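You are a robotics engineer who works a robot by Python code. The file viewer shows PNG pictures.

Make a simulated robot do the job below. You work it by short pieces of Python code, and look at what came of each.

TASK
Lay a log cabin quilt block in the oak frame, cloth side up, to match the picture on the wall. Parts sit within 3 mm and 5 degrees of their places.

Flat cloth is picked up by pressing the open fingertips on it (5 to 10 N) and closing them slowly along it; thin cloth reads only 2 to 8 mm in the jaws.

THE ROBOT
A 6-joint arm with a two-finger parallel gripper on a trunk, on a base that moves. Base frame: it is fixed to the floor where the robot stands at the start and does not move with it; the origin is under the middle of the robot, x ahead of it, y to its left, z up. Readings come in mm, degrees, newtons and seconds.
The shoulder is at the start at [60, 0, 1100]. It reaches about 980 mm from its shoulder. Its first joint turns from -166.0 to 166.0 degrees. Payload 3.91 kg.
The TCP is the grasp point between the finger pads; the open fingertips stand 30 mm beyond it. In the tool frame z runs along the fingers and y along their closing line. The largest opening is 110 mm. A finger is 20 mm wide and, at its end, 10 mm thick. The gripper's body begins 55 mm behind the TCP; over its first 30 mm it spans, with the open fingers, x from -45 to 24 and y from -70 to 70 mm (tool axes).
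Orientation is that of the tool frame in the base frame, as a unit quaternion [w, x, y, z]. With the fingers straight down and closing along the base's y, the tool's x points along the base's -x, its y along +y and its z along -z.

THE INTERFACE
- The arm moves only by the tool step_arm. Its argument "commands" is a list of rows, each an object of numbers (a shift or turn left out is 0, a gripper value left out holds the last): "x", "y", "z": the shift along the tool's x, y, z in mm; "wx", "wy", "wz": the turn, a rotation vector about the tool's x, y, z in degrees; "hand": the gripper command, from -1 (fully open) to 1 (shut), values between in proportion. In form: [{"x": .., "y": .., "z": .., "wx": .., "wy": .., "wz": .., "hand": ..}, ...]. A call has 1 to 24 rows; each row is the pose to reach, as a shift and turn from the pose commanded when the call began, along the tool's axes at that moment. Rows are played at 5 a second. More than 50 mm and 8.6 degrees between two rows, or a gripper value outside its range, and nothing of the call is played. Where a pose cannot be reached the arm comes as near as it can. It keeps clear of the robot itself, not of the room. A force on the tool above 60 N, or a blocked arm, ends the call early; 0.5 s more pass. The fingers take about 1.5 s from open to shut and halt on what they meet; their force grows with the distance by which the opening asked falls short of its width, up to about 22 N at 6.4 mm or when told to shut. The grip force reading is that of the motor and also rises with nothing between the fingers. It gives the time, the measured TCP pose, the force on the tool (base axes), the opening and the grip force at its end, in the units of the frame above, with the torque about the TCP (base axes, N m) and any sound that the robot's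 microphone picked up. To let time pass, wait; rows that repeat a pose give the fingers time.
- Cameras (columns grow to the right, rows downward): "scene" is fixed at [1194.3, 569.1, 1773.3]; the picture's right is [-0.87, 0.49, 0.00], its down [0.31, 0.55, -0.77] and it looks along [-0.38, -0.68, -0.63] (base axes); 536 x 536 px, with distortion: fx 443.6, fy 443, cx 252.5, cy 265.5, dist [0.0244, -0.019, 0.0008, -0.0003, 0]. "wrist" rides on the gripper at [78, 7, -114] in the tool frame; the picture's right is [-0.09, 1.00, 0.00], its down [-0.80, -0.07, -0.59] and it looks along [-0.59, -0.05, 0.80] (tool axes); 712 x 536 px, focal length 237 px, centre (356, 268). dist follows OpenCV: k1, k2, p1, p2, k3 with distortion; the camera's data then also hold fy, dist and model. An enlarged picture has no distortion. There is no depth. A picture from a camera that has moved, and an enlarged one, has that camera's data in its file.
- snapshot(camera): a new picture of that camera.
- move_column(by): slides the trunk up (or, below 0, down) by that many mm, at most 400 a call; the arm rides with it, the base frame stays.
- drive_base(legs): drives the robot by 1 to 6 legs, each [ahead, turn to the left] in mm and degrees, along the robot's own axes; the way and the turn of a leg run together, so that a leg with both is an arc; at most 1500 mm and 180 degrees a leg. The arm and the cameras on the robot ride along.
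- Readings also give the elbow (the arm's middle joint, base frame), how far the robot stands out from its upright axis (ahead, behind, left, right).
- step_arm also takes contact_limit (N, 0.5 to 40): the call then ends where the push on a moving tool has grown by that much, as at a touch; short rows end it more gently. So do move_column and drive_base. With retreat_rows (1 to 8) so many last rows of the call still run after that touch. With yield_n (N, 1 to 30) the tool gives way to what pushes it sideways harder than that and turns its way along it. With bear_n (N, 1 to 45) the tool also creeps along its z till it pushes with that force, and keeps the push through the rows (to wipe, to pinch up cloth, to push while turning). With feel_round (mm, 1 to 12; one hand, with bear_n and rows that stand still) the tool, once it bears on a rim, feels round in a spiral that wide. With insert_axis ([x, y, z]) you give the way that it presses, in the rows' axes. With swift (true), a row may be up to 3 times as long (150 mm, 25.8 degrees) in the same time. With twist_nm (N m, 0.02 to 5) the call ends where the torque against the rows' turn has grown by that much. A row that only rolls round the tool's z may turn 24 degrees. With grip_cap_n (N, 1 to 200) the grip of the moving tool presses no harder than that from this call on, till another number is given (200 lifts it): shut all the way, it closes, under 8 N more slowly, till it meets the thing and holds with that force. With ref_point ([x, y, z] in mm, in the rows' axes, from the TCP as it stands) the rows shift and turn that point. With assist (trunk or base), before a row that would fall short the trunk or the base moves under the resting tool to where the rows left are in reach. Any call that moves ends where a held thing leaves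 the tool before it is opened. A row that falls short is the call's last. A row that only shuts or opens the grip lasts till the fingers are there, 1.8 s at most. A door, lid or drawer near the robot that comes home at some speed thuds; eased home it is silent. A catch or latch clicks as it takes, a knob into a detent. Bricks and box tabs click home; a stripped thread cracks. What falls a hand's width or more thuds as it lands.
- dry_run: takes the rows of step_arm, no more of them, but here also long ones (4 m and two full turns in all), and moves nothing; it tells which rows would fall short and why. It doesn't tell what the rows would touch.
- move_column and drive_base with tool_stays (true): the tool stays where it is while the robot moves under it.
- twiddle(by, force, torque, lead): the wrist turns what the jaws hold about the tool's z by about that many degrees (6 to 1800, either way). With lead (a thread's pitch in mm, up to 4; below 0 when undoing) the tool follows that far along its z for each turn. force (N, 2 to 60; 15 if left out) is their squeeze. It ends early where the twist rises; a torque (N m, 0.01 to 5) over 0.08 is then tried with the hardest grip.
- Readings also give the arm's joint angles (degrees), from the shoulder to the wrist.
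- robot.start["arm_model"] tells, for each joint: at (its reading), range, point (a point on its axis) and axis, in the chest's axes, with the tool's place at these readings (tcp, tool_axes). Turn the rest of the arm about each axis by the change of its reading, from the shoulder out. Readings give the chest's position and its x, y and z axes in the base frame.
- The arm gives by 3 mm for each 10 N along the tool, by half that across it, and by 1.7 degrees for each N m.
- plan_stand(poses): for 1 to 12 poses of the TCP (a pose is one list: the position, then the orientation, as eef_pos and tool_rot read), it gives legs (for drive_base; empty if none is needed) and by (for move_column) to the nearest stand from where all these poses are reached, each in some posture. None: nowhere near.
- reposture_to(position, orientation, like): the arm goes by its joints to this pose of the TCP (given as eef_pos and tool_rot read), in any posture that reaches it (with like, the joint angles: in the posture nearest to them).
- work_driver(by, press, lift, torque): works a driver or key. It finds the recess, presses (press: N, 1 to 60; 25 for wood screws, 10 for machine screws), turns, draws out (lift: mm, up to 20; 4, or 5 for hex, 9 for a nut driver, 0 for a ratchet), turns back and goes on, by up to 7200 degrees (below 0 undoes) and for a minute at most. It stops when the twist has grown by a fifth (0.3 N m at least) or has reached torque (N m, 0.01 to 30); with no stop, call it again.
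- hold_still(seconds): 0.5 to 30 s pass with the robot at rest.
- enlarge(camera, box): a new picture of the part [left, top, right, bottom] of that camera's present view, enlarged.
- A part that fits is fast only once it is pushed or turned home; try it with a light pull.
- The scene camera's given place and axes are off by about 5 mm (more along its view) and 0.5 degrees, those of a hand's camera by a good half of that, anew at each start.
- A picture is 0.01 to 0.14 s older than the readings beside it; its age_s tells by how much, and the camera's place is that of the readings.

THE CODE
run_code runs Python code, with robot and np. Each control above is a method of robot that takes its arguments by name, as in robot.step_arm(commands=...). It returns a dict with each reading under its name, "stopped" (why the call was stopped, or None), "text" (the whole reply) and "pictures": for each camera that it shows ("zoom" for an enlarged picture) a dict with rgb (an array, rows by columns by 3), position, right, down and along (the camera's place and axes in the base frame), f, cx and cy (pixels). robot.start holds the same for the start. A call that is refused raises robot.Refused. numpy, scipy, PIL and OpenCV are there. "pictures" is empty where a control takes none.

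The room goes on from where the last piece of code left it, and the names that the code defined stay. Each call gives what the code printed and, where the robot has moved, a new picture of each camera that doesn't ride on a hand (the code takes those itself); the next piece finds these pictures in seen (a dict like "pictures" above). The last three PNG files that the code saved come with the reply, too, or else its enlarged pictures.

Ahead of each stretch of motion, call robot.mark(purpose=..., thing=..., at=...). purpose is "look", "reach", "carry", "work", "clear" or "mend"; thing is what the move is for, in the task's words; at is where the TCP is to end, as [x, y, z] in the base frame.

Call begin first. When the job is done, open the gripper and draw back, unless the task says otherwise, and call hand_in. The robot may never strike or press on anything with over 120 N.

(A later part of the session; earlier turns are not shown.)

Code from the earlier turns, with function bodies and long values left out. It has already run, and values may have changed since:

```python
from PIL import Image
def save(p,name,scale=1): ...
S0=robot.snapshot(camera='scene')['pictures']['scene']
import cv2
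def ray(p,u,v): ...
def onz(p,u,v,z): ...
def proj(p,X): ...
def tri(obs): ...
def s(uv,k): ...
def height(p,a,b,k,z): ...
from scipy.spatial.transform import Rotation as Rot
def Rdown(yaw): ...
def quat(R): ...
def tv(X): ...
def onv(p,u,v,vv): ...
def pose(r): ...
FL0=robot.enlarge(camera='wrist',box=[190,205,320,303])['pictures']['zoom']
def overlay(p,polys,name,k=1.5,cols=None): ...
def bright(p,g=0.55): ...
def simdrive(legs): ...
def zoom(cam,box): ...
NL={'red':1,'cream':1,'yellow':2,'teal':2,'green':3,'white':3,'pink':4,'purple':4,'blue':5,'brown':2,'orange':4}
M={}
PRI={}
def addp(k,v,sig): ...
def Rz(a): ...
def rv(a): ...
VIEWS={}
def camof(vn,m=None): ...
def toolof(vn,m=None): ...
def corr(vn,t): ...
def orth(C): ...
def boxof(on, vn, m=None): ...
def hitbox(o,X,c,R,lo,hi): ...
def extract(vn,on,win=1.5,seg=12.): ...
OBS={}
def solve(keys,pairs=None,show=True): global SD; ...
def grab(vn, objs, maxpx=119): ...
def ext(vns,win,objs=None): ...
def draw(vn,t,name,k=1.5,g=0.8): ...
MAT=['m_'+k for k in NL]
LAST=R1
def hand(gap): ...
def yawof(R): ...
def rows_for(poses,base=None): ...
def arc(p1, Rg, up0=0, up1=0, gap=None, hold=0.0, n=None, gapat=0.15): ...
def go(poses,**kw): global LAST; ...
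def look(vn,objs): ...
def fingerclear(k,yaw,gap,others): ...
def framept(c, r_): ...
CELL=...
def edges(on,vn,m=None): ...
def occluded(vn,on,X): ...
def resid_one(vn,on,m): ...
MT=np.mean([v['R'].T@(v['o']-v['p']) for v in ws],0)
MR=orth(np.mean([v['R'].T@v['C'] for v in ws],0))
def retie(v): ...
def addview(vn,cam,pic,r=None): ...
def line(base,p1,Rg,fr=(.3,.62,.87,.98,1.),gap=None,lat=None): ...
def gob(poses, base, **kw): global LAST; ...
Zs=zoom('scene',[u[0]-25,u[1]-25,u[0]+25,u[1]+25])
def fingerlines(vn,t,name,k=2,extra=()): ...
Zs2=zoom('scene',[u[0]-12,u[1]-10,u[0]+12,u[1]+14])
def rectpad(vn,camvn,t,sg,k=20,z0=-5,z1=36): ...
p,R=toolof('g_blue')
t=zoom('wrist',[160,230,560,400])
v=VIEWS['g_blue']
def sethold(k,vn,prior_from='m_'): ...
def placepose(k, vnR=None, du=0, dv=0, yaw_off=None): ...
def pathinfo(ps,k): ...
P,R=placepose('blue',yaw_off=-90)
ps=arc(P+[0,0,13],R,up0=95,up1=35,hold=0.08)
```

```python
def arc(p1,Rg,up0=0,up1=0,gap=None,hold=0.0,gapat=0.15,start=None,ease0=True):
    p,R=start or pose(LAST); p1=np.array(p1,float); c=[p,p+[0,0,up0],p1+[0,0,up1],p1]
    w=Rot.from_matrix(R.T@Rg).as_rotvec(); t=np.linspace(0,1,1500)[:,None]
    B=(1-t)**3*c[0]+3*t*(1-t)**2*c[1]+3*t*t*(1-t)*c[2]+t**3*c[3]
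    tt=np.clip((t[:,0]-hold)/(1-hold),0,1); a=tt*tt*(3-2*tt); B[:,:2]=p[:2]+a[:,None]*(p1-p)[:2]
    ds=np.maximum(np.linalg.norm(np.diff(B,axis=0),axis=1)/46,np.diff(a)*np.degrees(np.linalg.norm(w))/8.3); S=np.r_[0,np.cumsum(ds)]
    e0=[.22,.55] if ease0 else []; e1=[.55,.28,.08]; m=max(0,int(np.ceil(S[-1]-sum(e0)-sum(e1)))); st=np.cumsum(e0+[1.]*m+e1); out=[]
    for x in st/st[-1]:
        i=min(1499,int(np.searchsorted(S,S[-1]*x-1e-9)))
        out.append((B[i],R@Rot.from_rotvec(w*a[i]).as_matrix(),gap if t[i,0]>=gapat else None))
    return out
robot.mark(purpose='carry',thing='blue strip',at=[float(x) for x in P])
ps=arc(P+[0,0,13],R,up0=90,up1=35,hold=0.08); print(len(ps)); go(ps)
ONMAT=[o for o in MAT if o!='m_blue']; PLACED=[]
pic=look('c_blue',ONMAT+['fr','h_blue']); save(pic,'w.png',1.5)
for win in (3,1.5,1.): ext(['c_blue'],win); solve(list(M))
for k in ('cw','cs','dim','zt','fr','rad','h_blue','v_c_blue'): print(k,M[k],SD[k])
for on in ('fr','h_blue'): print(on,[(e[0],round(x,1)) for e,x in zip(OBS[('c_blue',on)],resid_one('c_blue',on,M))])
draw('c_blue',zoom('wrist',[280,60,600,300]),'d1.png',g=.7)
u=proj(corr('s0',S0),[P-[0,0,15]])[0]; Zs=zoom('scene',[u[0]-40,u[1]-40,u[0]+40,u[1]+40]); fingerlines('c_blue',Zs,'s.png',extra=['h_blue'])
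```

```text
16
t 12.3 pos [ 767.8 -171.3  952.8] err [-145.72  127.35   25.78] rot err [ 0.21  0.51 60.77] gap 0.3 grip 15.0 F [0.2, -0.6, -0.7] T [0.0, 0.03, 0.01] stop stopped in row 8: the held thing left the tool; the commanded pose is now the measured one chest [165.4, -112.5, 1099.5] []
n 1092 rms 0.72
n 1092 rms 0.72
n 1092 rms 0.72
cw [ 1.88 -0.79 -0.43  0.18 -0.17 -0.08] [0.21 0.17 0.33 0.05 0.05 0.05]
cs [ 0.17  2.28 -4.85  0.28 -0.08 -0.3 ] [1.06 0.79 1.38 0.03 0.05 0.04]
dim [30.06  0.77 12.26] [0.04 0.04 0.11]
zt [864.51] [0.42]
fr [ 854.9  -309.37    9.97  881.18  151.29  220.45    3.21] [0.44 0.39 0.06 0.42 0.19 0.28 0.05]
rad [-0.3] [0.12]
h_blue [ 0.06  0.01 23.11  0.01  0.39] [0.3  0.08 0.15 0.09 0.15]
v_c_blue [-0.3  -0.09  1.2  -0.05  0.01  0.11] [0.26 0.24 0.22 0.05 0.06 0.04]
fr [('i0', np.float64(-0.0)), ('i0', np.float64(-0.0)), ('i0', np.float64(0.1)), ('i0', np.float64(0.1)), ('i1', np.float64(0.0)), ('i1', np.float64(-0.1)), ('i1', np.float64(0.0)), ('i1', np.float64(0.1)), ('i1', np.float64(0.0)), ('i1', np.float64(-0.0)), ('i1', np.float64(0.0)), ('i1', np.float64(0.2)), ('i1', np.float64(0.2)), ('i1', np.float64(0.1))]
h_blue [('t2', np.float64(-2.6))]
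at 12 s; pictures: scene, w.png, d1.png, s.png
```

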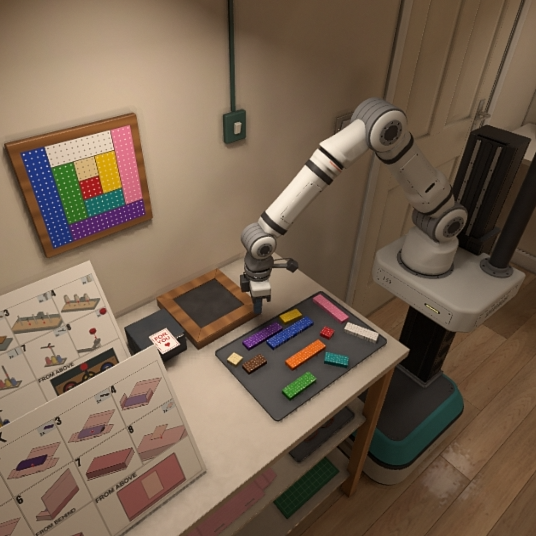

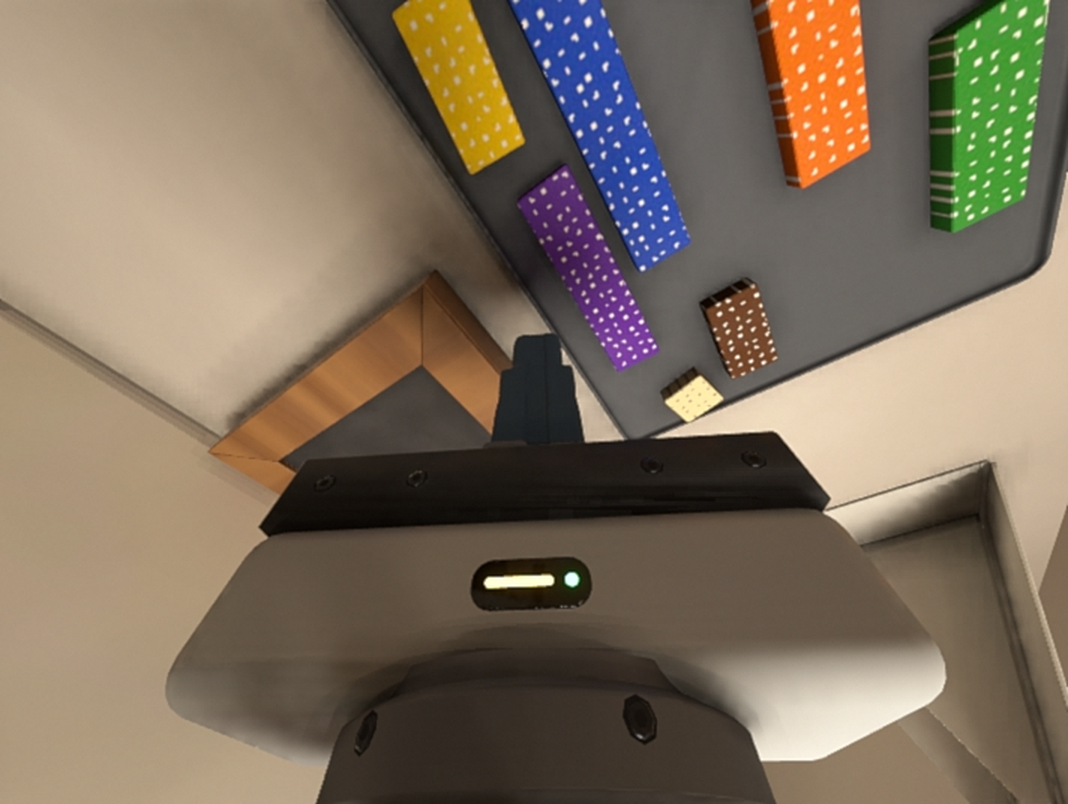

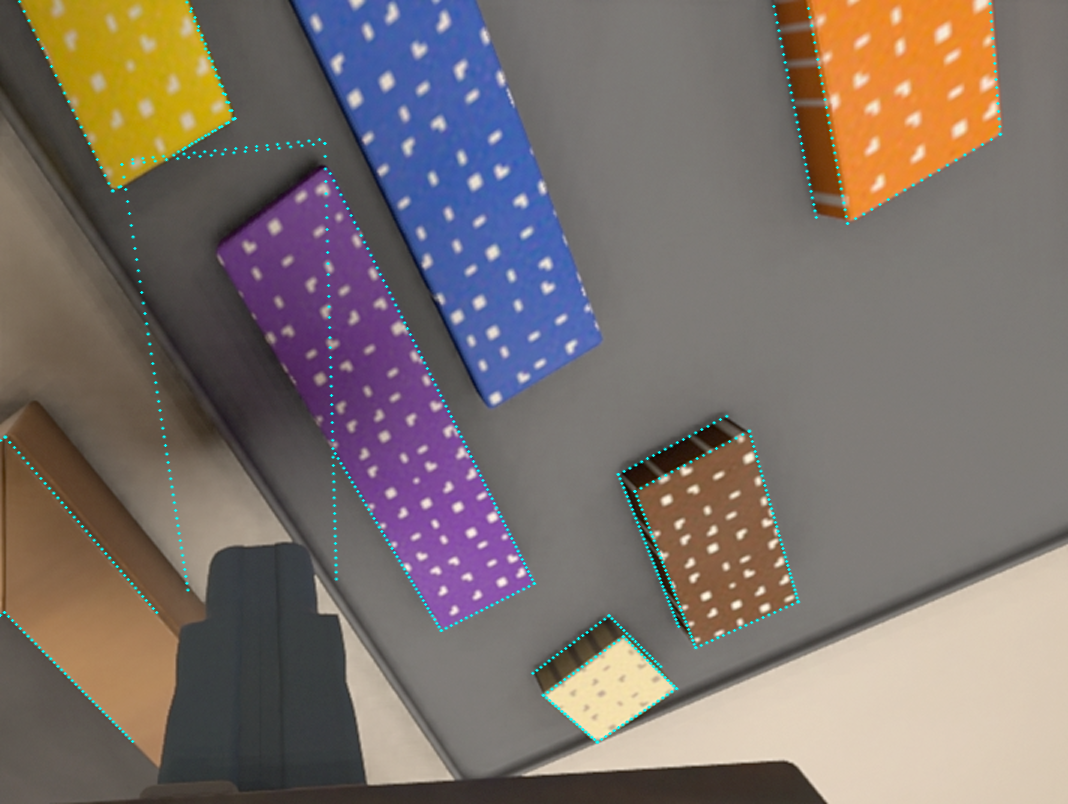

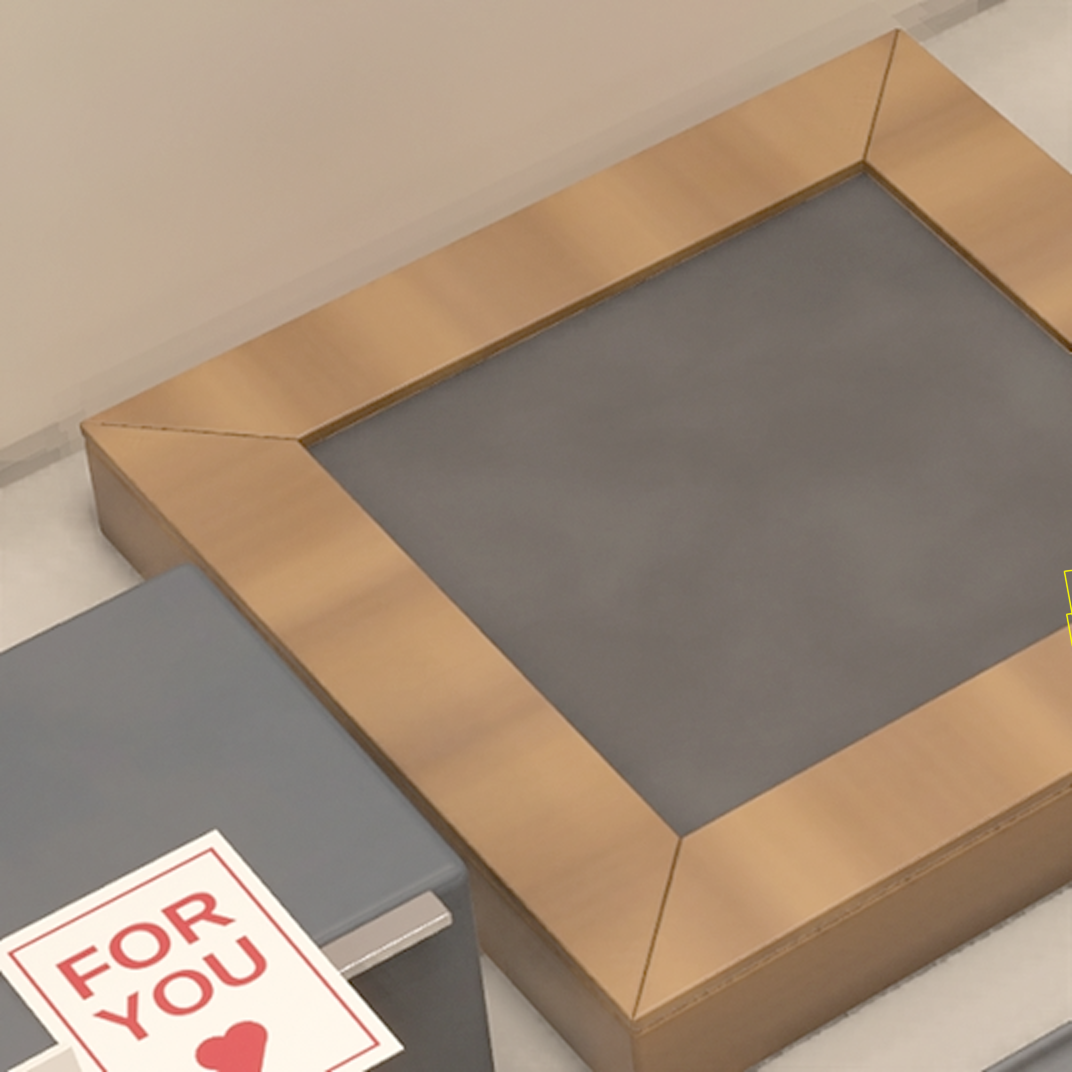

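```python
print(LAST['text'])
v=VIEWS['c_blue']; v['objs']=[o for o in v['objs'] if o!='h_blue']; OBS.pop(('c_blue','h_blue'))
t=zoom('wrist',[280,60,600,300]); q=corr('c_blue',t)
A=onz(q,*s((491,408),1.5),M['zt'][0]); B=onz(q,*s((603,341),1.5),M['zt'][0]); C=onz(q,*s((475,0),1.5),M['zt'][0])
d=(B-C)/np.linalg.norm(B-C); c=(A+B)/2-d*74.7; print(c,np.degrees(np.arctan2(d[1],d[0])),M['m_blue'])
addp('m_blue_2',[c[0],c[1],np.degrees(np.arctan2(d[1],d[0]))],[20,20,10])
ONMAT=[o for o in MAT if o!='m_blue']+['m_blue_2']; grab('c_blue',ONMAT+['fr'])
for win in (2,1.): ext(['c_blue'],win); solve(list(M))
for k in ('cw','cs','dim','zt','fr','rad','m_blue_2','v_c_blue'): print(k,M[k],SD[k])
for on in ONMAT: print(on,resid_one('c_blue',on,M))
draw('c_blue',zoom('wrist',[240,0,640,300]),'d1.png',g=.7)
VIEWS['s0']['objs']=ONMAT+['fr']; draw('s0',zoom('scene',[235,285,345,395]),'d2.png',2); VIEWS['s0']['objs']=MAT+['fr']
save(bright(zoom('scene',[240,285,276,321]),.5),'s.png',2)
```

```text
time_s: 12.3
eef_pos: [767.8, -171.3, 952.8]
tool_rot: [-0.001, 0.167, 0.986, -0.002]
contact_force: [0.2, -0.6, -0.7]
torque: [0.0, 0.03, 0.01]
finger_gap: 0.3
grip_force: 15.0
joint angles: [16.8, 36.1, 0.0, 100.4, -0.3, 43.6, 12.2]
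elbow: [487.3, -133.7, 1401.1]
joints allow a turn about the tool's z of: [160.0, -180.0]
trunk travel left (down, up): [-525.0, 85.0]
robot x, y, heading: [167.5, -110.5, 9.9]
stands out: [640.0, 260.0, 263.0, 263.0]
chest position: [165.4, -112.5, 1099.5]
chest axes: [[0.9858, 0.1679, -0.0004], [-0.1679, 0.9858, 0.0004], [0.0004, -0.0004, 1.0]]
stopped in row 8: the held thing left the tool; the commanded pose is now the measured one
[ 697.91 -109.05  864.51] 9.42252152837649 [ 682.61  -98.84 -164.41]
n 1107 rms 0.73
n 1107 rms 0.72
cw [ 1.89 -0.78 -0.46  0.18 -0.17 -0.08] [0.21 0.17 0.33 0.05 0.05 0.05]
cs [ 0.23  2.16 -4.93  0.28 -0.08 -0.3 ] [1.06 0.79 1.38 0.03 0.05 0.04]
dim [30.07  0.79 12.21] [0.04 0.04 0.11]
zt [864.51] [0.42]
fr [ 854.91 -309.4     9.97  881.19  151.29  220.44    3.21] [0.44 0.39 0.06 0.42 0.19 0.28 0.05]
rad [-0.36] [0.12]
m_blue_2 [ 698.01 -109.29    9.4 ] [0.29 0.21 0.11]
v_c_blue [-0.29 -0.1   1.21 -0.05  0.01  0.11] [0.26 0.24 0.22 0.05 0.06 0.04]
m_red []
m_cream [-0.03  0.23 -0.48 -0.88 -1.64 -1.53 -5.19 -5.54]
m_yellow [0.38 0.34 0.27 0.14 0.08]
m_teal []
m_green [ 1.41 -0.85 -0.47  0.13  0.2  -0.9  -0.35 -0.45 -0.47 -1.2  -1.21 -1.23 -2.1  -2.24 -2.44 -0.82 -1.31 -1.66 -1.71 -1.06 -1.57 -1.77 -5.93]
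m_white []
m_pink []
m_purple [0.67 0.45 0.41 1.56 2.74 2.71 3.12 3.33 3.16 3.3  0.52 0.49 1.31 0.61 0.57 3.77 0.93 0.67 3.05 0.44 1.13 0.16]
m_brown [-0.29 -1.14 -0.75 -1.02  4.66 -0.08 -0.07  0.09 -0.33  2.26 -0.88 -1.12 -1.16  0.05  1.16  1.03  0.6   0.43  0.16  0.84  0.65]
m_orange [ 0.11  0.2   0.18  0.09 -0.07 -0.24 -0.18 -0.08 -1.39 -1.52 -1.65 -1.69 -0.6  -0.74 -0.75 -1.04 -0.95 -1.09]
m_blue_2 [ 0.1  -0.14 -0.2  -0.14  1.35 -0.13 -0.18 -0.07 -0.12  0.12]
at 12 s; pictures: d1.png, d2.png, s.png
```

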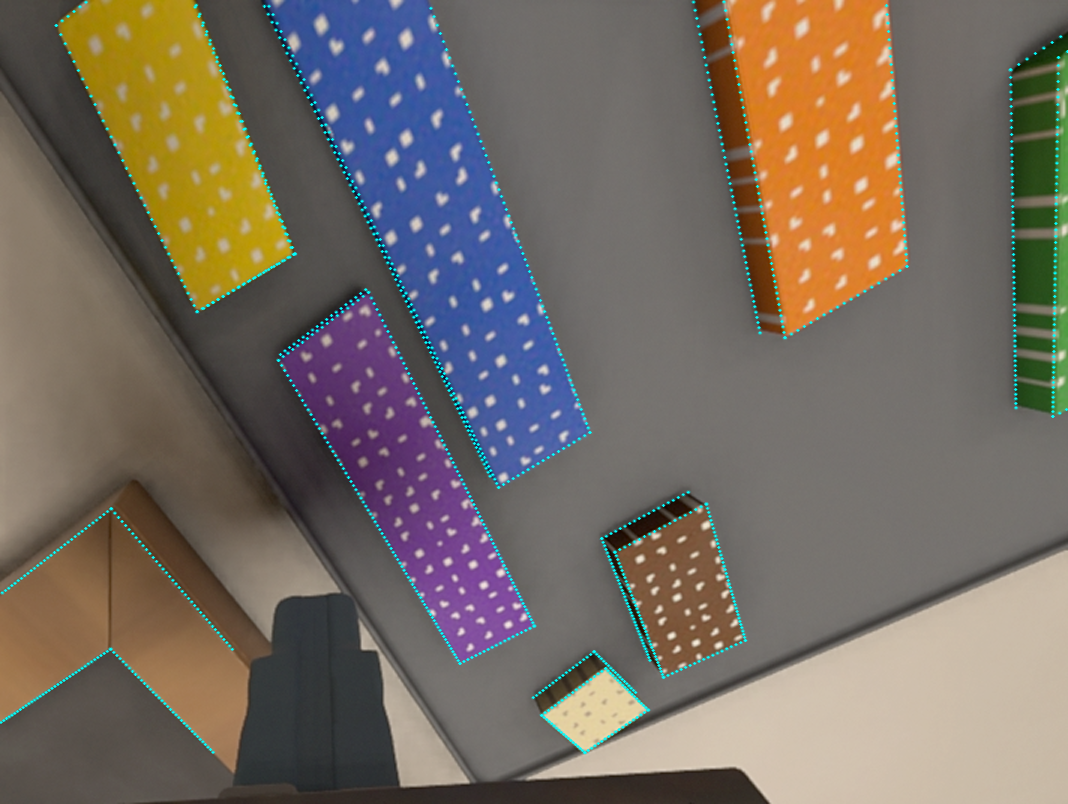

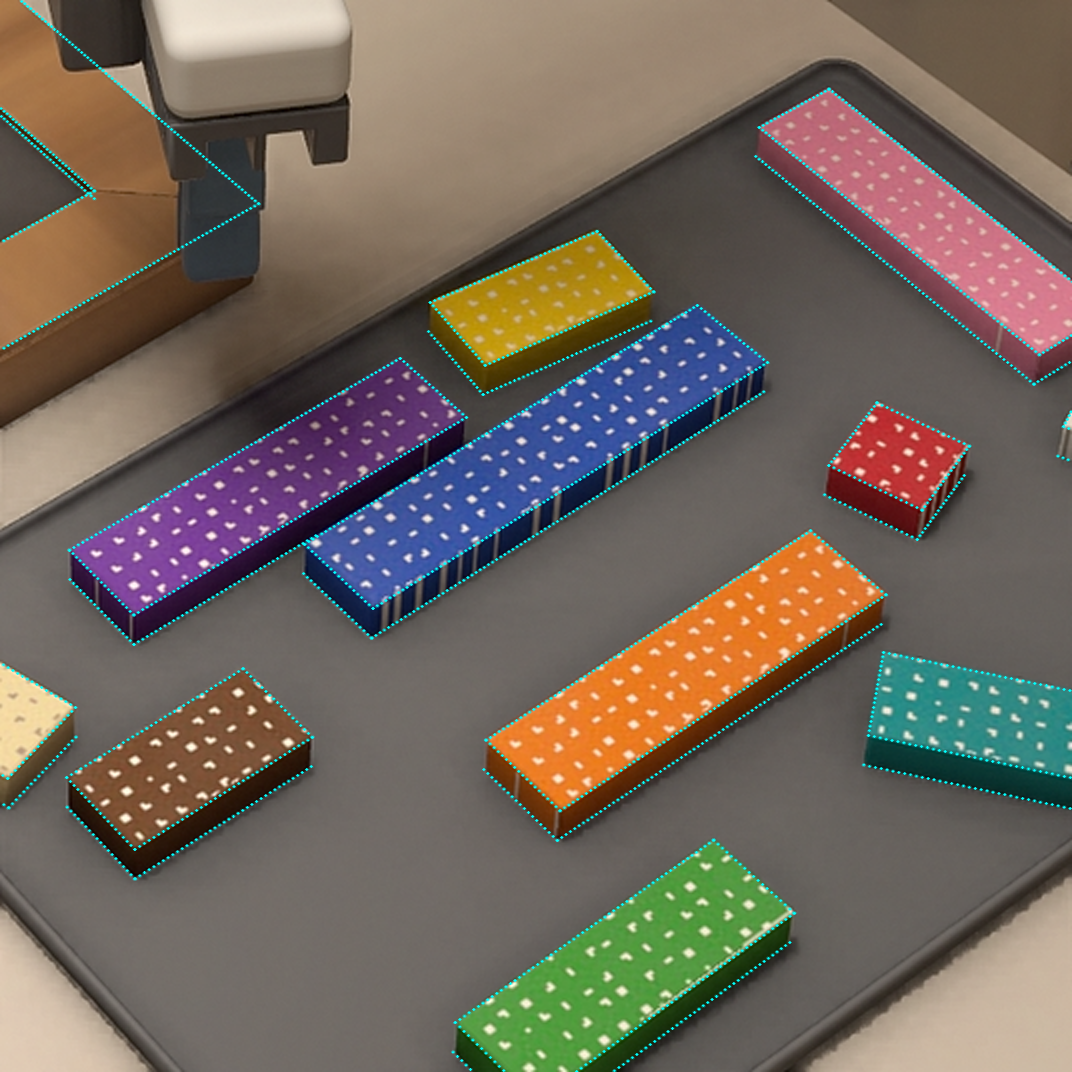

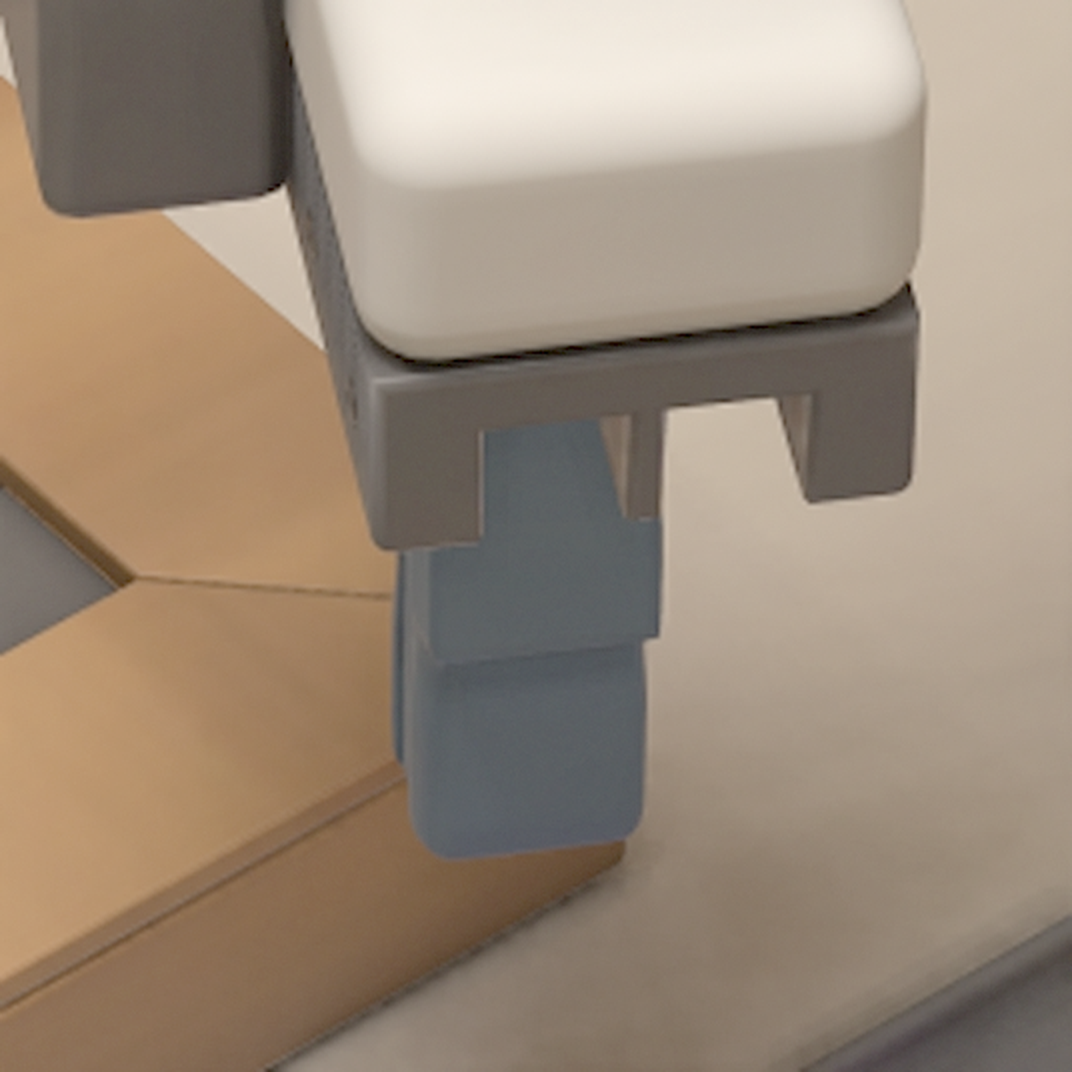

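```python
def fclear(c,yaw,gap,others,thick=10.5):
    R=Rz(yaw)[:2,:2]; res={}
    F=np.array([[x,sg*y] for sg in (1,-1) for x in np.linspace(-10,10,21) for y in np.linspace(gap/2,gap/2+thick,11)])@R.T+np.array(c[:2])
    for o in others:
        cc,Q,hl,hw,T=boxof(o,None); q=np.abs((F-cc[:2])@Q[:2,:2])-[hl,hw]; res[o]=np.linalg.norm(np.maximum(q,0),axis=1).min()
    return sorted([(round(float(v),1),o) for o,v in res.items()])[:2]
b=M['m_blue_2']; ax=Rz(b[2])[:2,0]; ay=Rz(b[2])[:2,1]; oth=[o for o in ONMAT if o!='m_blue_2']
for off in (0,-2,-4,-6,-8,-10):
    print(off,[(g,dy,fclear(b[:2]+off*ax+dy*ay,b[2],g,oth)) for g,dy in ((36,0),(38,2))])
for o in ('m_yellow','m_purple'):
    E=edges(o,None); print(o,[(np.round((E['t%d'%i][0][:2]-b[:2])@Rz(b[2])[:2,:2],1)).tolist() for i in range(4)])
```

```text
0 [(36, 0, [(0.0, 'm_purple'), (6.3, 'm_yellow')]), (38, 2, [(0.0, 'm_purple'), (7.3, 'm_yellow')])]
-2 [(36, 0, [(0.0, 'm_purple'), (6.0, 'm_yellow')]), (38, 2, [(0.0, 'm_purple'), (7.0, 'm_yellow')])]
-4 [(36, 0, [(2.0, 'm_purple'), (5.8, 'm_yellow')]), (38, 2, [(2.0, 'm_purple'), (6.7, 'm_yellow')])]
-6 [(36, 0, [(4.0, 'm_purple'), (5.5, 'm_yellow')]), (38, 2, [(4.0, 'm_purple'), (6.5, 'm_yellow')])]
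-8 [(36, 0, [(5.2, 'm_yellow'), (6.0, 'm_purple')]), (38, 2, [(6.0, 'm_purple'), (6.2, 'm_yellow')])]
-10 [(36, 0, [(4.9, 'm_yellow'), (8.0, 'm_purple')]), (38, 2, [(5.9, 'm_yellow'), (8.0, 'm_purple')])]
m_yellow [[-72.6, -55.6], [-13.8, -63.9], [-9.7, -34.9], [-68.5, -26.6]]
m_purple [[7.8, -52.1], [127.3, -53.1], [127.5, -23.8], [8.1, -22.9]]
at 12 s; pictures: none, as the robot has not moved
```

```python
def graspp(on,depth,off=0,dy=0,yaw=None):
    b=M[on]; y=b[2] if yaw is None else b[2]+round((yaw-b[2])/90)*90
    return np.r_[b[:2]+Rz(y)[:2,:2]@[off,dy],M['zt'][0]+30-depth],Rdown(y)
GL=['cw','cs','dim','zt','fr','rad']
def fit(vn,wins=(2.5,1.),full=False,free=()):
    for win in wins:
        ext([vn],win)
        if full: solve(list(M),show=win==wins[-1])
        else: solve(['v_'+vn]+list(free),[p for p in OBS if p[0]==vn or p[1] in free],show=win==wins[-1])
G,Rg=graspp('m_blue_2',8,off=-6,dy=0.7,yaw=10)
robot.mark(purpose='mend',thing='blue strip (slipped back onto the mat)',at=[float(x) for x in G])
go(arc(G+[0,0,22],Rg,up0=0,up1=30,gap=37.5,gapat=0),grip_cap_n=200)
pic=look('a_blue2',ONMAT+['fr','fg']); fit('a_blue2',full=True)
for k in GL+['fg','m_blue_2','v_a_blue2','v_c_blue']: print(k,M[k],SD[k])
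draw('a_blue2',zoom('wrist',[230,70,520,290]),'d1.png')
u=proj(corr('s0',S0),[G-[0,0,5]])[0]; Zs=zoom('scene',[u[0]-15,u[1]-15,u[0]+15,u[1]+15]); fingerlines('a_blue2',Zs,'s.png',extra=['m_blue_2'])
```

```text
t 14.0 pos [ 691.6 -108.7  909.2] err [-0.37  0.87  0.69] rot err [-0.44 -0.27  0.  ] gap 38.1 grip 0.1 F [0.5, 0.0, -0.3] T [0.0, 0.04, -0.01] stop None chest [165.2, -112.2, 1099.5] []
n 1250 rms 0.76
cw [ 1.99 -0.73 -0.59  0.2  -0.19 -0.07] [0.18 0.15 0.28 0.04 0.05 0.05]
cs [ 0.24  2.16 -5.14  0.28 -0.08 -0.3 ] [1.01 0.77 1.32 0.03 0.05 0.04]
dim [30.06  0.75 12.2 ] [0.04 0.04 0.1 ]
zt [864.55] [0.37]
fr [ 854.9  -309.37    9.97  881.23  151.3   220.54    3.23] [0.41 0.36 0.06 0.37 0.18 0.27 0.04]
rad [-0.34] [0.11]
fg [9.64 0.38] [0.07 0.07]
m_blue_2 [ 698.   -109.35    9.48] [0.26 0.18 0.07]
v_a_blue2 [-0.09 -0.08  0.43 -0.03 -0.05 -0.02] [0.18 0.18 0.19 0.04 0.06 0.04]
v_c_blue [-0.28 -0.13  1.09 -0.03  0.01  0.12] [0.24 0.22 0.2  0.05 0.06 0.04]
at 14 s; pictures: scene, d1.png, s.png
```

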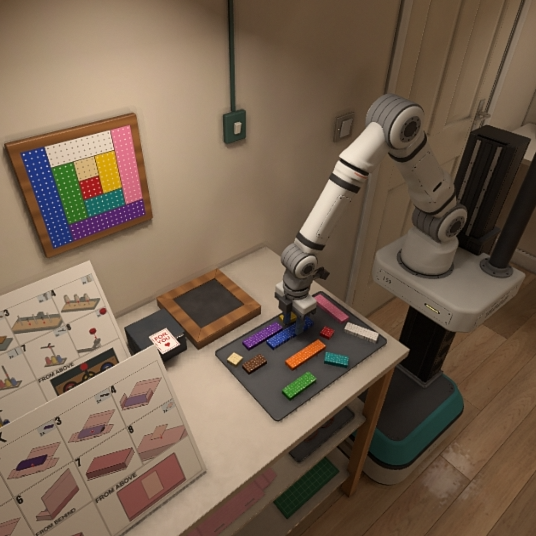

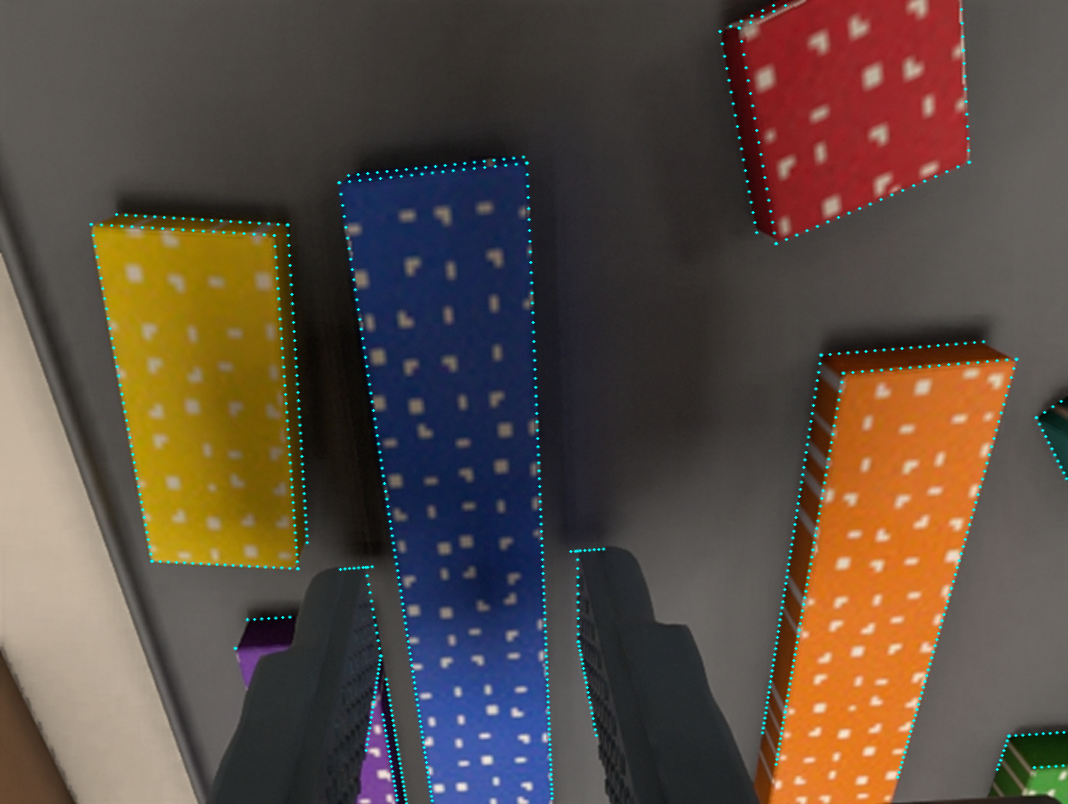

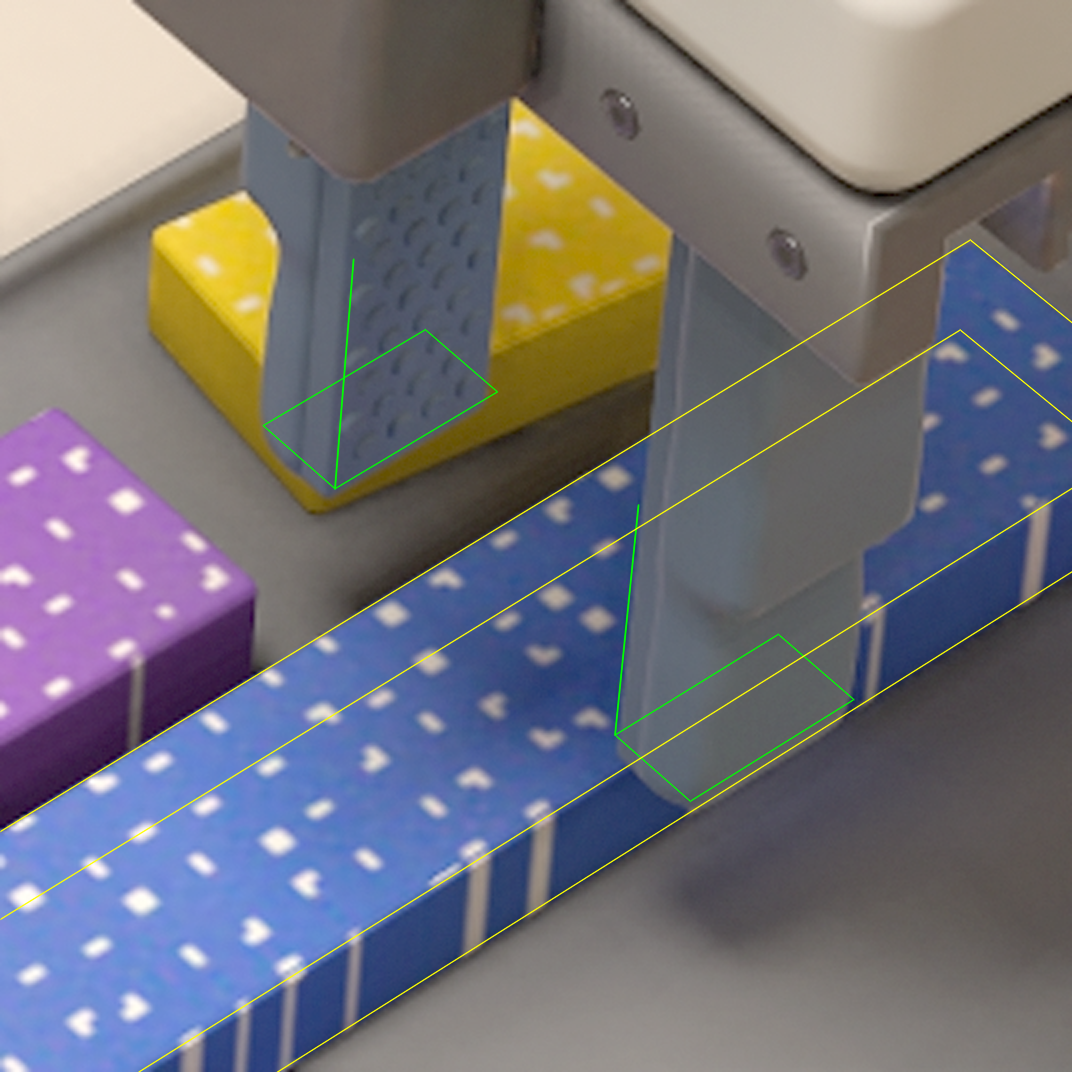

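```python
LOG=[]
CMD=(G+[0,0,22],Rg)
def rerr(R,Q): return np.degrees(Rot.from_matrix(R@Q.T).as_rotvec())
def camtool():
    pic=robot.snapshot(camera='wrist')['pictures']['wrist']; C=orth(np.c_[pic['right'],pic['down'],pic['along']]); R=C@MR.T
    return np.array(pic['position'])-R@MT,R
def play(poses,base=None,**kw):
    # base: where the pictures say the tool is (rows then correct its offset); default: the commanded pose
    global LAST,CMD
    base=base or CMD; rows=rows_for(poses,base); j0=np.array(LAST['joint angles'])
    r=robot.step_arm(commands=rows,**kw); LAST=r; w=rows[-1]; p,R=camtool()
    CMD=(CMD[0]+CMD[1]@[w['x'],w['y'],w['z']],CMD[1]@rv([w['wx'],w['wy'],w['wz']]))
    if r['stopped']: CMD=(p,R)
    LOG.append((CMD,(p,R),pose(r),r['joint angles'],r['stopped']))
    print('t',r['time_s'],'pos',p,'to aim',p-poses[-1][0],rerr(R,poses[-1][1]),'to cmd',p-CMD[0],rerr(R,CMD[1]),'\n  gap',r['finger_gap'],'grip',r['grip_force'],'F',r['contact_force'],'T',r['torque'],'stop',r['stopped'],[l for l in r['text'].split('\n') if 'sound' in l.lower() or 'short' in l.lower() or 'heard' in l.lower()])
    return r
p,R=toolof('a_blue2'); print(p-CMD[0],rerr(R,CMD[1]))
G,Rg=graspp('m_blue_2',7.7,off=-6,dy=0.0,yaw=10)
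base=(p,CMD[1]); ps=line(base,G,Rg); ps.append((G,Rg,0))
play(ps,base)
ONMAT=[o for o in ONMAT if o!='m_blue_2']
def gripview(k,on,vn):
    look(vn,ONMAT+['fr']); fit(vn,(1.5,)); p,R=toolof(vn); c,Q,hl,hw,T=boxof(on,vn); a=R.T@(c-p)
    cands=[Q[:,0],-Q[:,0]]+([Q[:,1],-Q[:,1]] if NL[k]==1 else []); ax=max((R.T@c_ for c_ in cands),key=lambda x:x[0])
    addp('h_'+k,[a[0],0,a[2],0,-np.degrees(np.arcsin(ax[2]))],[.4,.3,.3,.4,.3]); print('held',M['h_'+k])
OBS.pop(('g_blue','h_blue')); VIEWS['g_blue']['objs'].remove('h_blue')
gripview('blue','m_blue_2','g_blue2'); HB0=zoom('wrist',[280,90,440,300])
if LAST['finger_gap']>25:
    p0_,R0_=CMD; play([(p0_+[0,0,z],R0_,None) for z in (2,6,12,18,22,24)])
HB1=zoom('wrist',[280,90,440,300])
Image.fromarray(np.hstack([bright(HB0,.6)['rgb'],bright(HB1,.6)['rgb']])).save('hb.png')
Zs=zoom('scene',[u[0]-30,u[1]-30,u[0]+30,u[1]+30]); save(bright(Zs,.6),'s.png',2)
```

```text
[-0.29  0.39  0.09] [-0.38 -0.21 -0.12]
t 16.0 pos [ 692.38 -109.8   884.68] to aim [ 0.3   0.54 -2.18] [-0.1  -0.22 -0.04] to cmd [ 0.01  0.93 -2.09] [-0.1  -0.22 -0.04] 
  gap 28.7 grip 22.3 F [0.0, 0.1, -0.3] T [-0.02, 0.04, 0.0] stop None []
n 85 rms 1.24
held [-5.66  0.   21.1   0.   -0.05]
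t 17.7 pos [ 691.91 -109.83  910.37] to aim [-0.46  0.91 -0.4 ] [-0.08 -0.28 -0.08] to cmd [-0.46  0.91 -0.4 ] [-0.08 -0.28 -0.08] 
  gap 28.7 grip 21.8 F [0.4, -0.7, 0.4] T [0.0, 0.0, 0.04] stop None []
at 18 s; pictures: scene, hb.png, s.png
```

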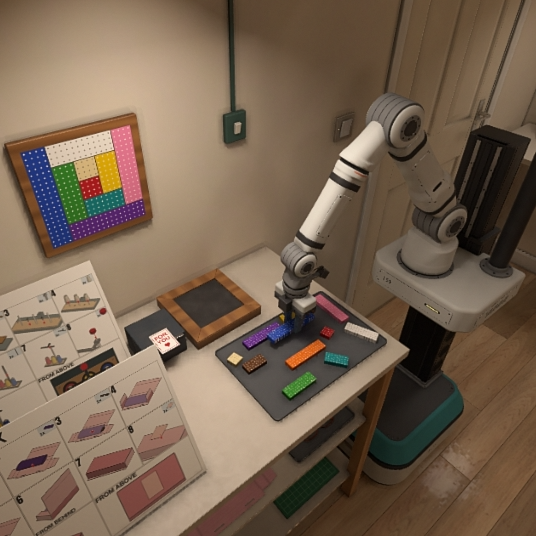

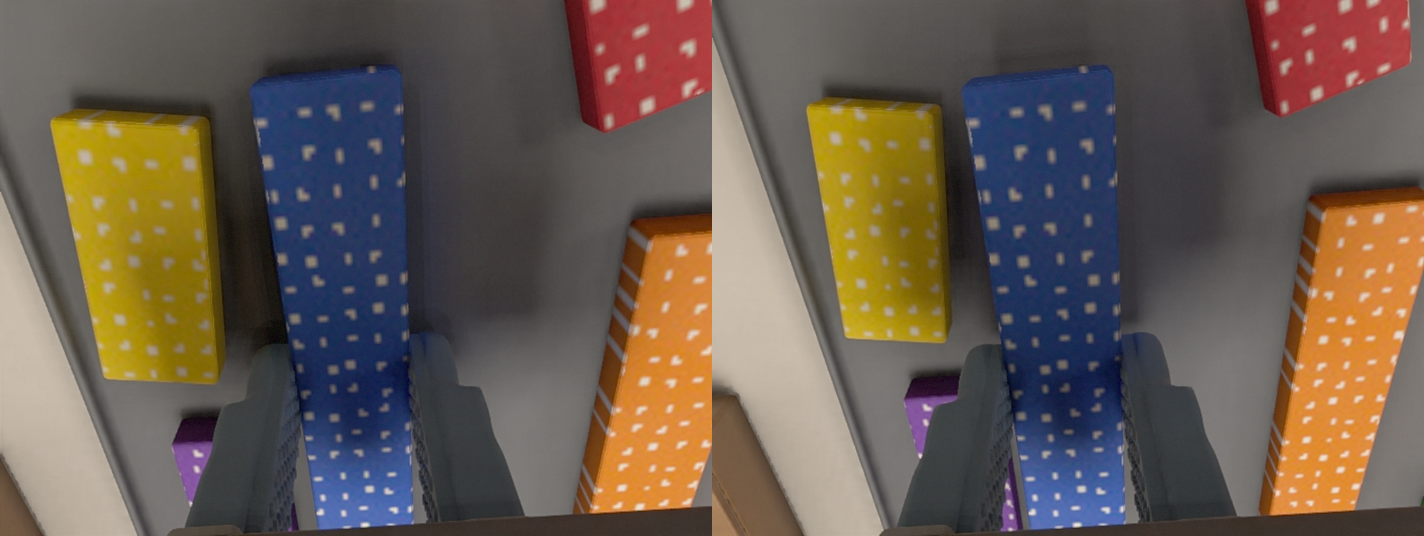

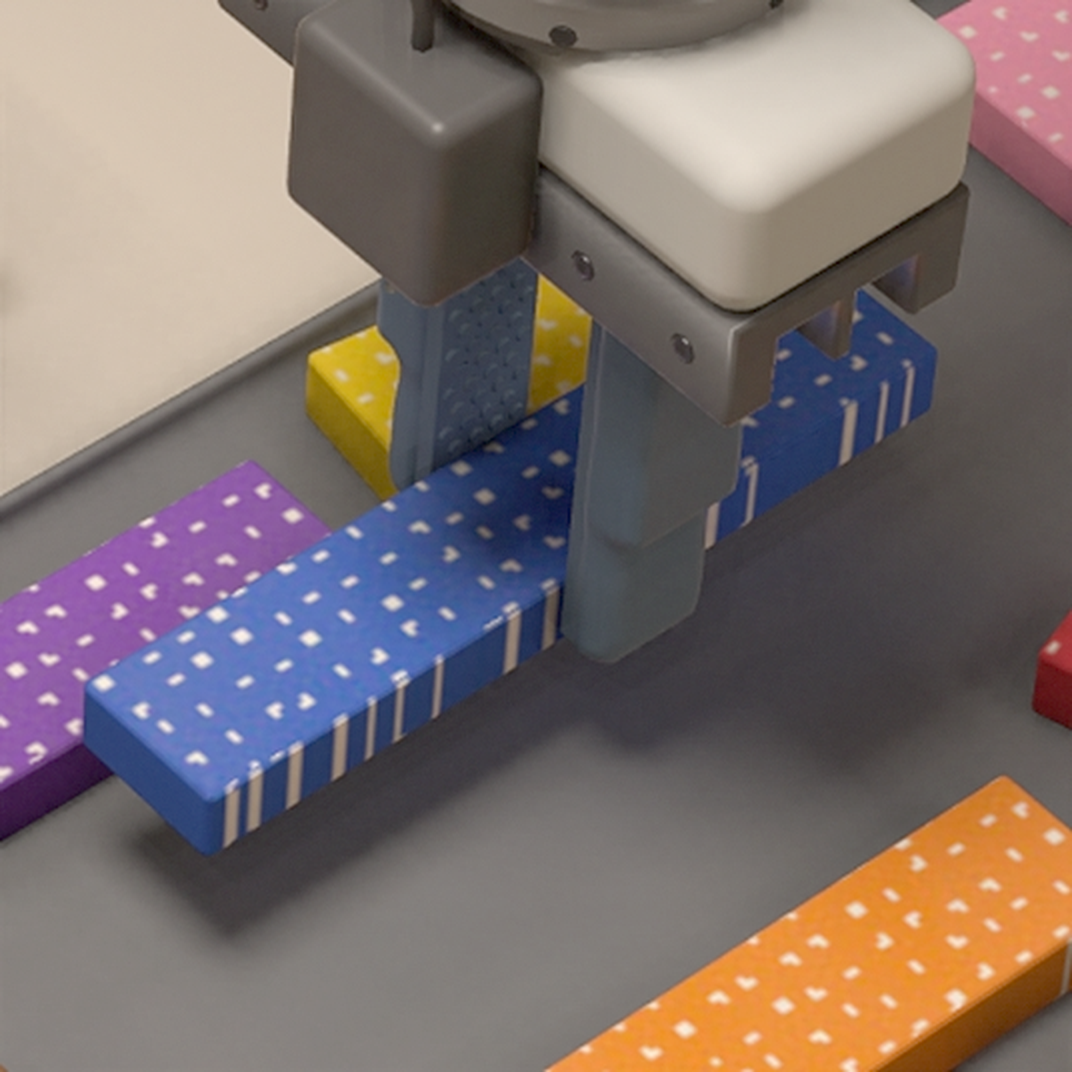

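```python
def setprior(vn):
    v=VIEWS[vn]; mu=np.r_[(v['pr']-v['p'])/2,rerr(v['Rr'],v['R'])/2]; PRI['v_'+vn]=(mu,np.array([.6,.6,.6,.12,.12,.12]))
_add1=addview
def addview(vn,cam,pic,r=None):
    v=_add1(vn,cam,pic,r)
    if cam=='wrist': setprior(vn); M['v_'+vn]=PRI['v_'+vn][0].copy()
    return v
for vn,v in VIEWS.items():
    if v['cam']=='wrist': setprior(vn)
P,R=placepose('blue',yaw_off=-90)
robot.mark(purpose='carry',thing='blue strip',at=[float(x) for x in P])
ps=arc(P+[0,0,10],R,up0=40,up1=40,start=CMD); pathinfo(ps[2::3],'blue'); play(ps)
pic=look('c_blue2',ONMAT+['fr','h_blue']); save(pic,'w.png',1.5)
if LAST['finger_gap']>25:
    fit('c_blue2',(3,1.5,1.),full=True)
    for k in GL+['h_blue']: print(k,M[k],SD[k])
    for vn,v in VIEWS.items():
        if v['cam']=='wrist': print(vn,'fit',M['v_'+vn],'reading',PRI['v_'+vn][0]*2)
    for on in ('fr','h_blue'): print(on,[(e[0],float(round(x,1))) for e,x in zip(OBS[('c_blue2',on)],resid_one('c_blue2',on,M))])
    draw('c_blue2',zoom('wrist',[280,60,600,300]),'d1.png',g=.7)
    u=proj(corr('s0',S0),[P-[0,0,15]])[0]; Zs=zoom('scene',[u[0]-35,u[1]-35,u[0]+35,u[1]+35]); fingerlines('c_blue2',Zs,'s.png',extra=['h_blue'])
```

```text
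[ 239. -271.  934.] -4 u 168.0 321.0 v -304.0 -240.0 bottom 901.0
[ 287. -327.  945.] -27 u 223.0 361.0 v -387.0 -274.0 bottom 911.0
[ 336. -384.  946.] -50 u 288.0 389.0 v -461.0 -316.0 bottom 913.0
[ 384. -440.  937.] -73 u 361.0 409.0 v -522.0 -369.0 bottom 904.0
[ 398. -456.  921.] -80 u 382.0 413.0 v -536.0 -386.0 bottom 888.0
t 21.1 pos [ 913.91 -293.5   921.26] to aim [ 0.89 -0.08 -0.08] [-0.39 -0.13  0.34] to cmd [ 0.89 -0.08 -0.08] [-0.39 -0.13  0.34] 
  gap 28.7 grip 22.2 F [-0.2, -0.1, 0.2] T [0.0, 0.0, -0.03] stop None []
n 1371 rms 0.79
cw [ 1.87 -0.68 -0.88  0.2  -0.1  -0.04] [0.18 0.16 0.29 0.04 0.05 0.05]
cs [ 0.75  1.57 -3.47  0.27 -0.07 -0.28] [1.04 0.77 1.42 0.03 0.05 0.04]
dim [30.01  0.74 12.14] [0.04 0.04 0.1 ]
zt [865.16] [0.41]
fr [ 854.06 -309.28    9.96  881.83  151.06  220.25    3.2 ] [0.4  0.36 0.06 0.41 0.2  0.28 0.04]
rad [-0.38] [0.11]
h_blue [-5.66 -0.04 20.87  0.13  0.12] [0.4  0.09 0.27 0.11 0.27]
w0 fit [ 0.08  0.08  0.26  0.11 -0.    0.06] reading [ 0.37 -0.55  0.75  0.    0.04  0.06]
w1 fit [-0.27  0.03 -0.81  0.05 -0.09  0.02] reading [-0.19  0.28 -0.95  0.1   0.02 -0.07]
a_blue fit [-0.03 -0.03 -0.25 -0.01 -0.06 -0.  ] reading [-0.28  0.17  0.2  -0.09 -0.07  0.01]
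g_blue fit [ 0.02 -0.14 -0.17  0.03 -0.07 -0.1 ] reading [-0.94  0.06  0.72  0.01 -0.15  0.02]
c_blue fit [-0.82 -0.2   1.32 -0.09 -0.07  0.12] reading [-0.72 -0.37  1.25 -0.08 -0.02  0.1 ]
a_blue2 fit [-0.43 -0.16  0.65 -0.02 -0.13 -0.01] reading [-0.17  0.4   1.03 -0.09 -0.11  0.1 ]
g_blue2 fit [-0.29 -0.59  1.25 -0.    0.22  0.2 ] reading [-1.58 -1.1   1.72 -0.11 -0.03  0.08]
c_blue2 fit [-0.35  0.31  0.27  0.09  0.07 -0.19] reading [-0.81 -0.6   0.24  0.01  0.09  0.08]
fr [('i0', -0.9), ('i0', -1.2), ('i0', -1.5), ('i0', -1.4), ('i0', 1.8), ('i0', 1.4), ('i0', 1.1), ('i0', 0.9), ('i0', 0.5), ('i0', 0.2), ('i0', -0.1), ('i0', -0.3), ('i1', -3.0), ('i1', -3.0), ('i1', 0.9), ('i1', 0.9), ('i1', 0.8), ('i1', 0.8), ('i1', 0.7), ('i1', 0.6), ('i1', 0.3), ('i1', 0.1), ('o1', 0.1), ('o1', 0.2), ('o1', 0.1), ('o1', 0.2), ('o1', 0.1), ('o1', -0.0), ('f1', 0.3), ('f1', 0.2), ('f1', -0.0), ('f1', -0.2), ('f1', -0.3), ('f1', -0.6), ('f1', -0.8), ('f1', -1.1), ('f1', -1.4), ('f1', -1.7)]
h_blue [('t0', -0.7), ('t0', -0.5), ('t0', -0.1), ('t0', 0.0), ('t0', -0.4), ('t2', -0.3), ('t2', -0.6), ('t2', -0.4), ('t2', -0.3)]
at 21 s; pictures: scene, w.png, d1.png, s.png
```

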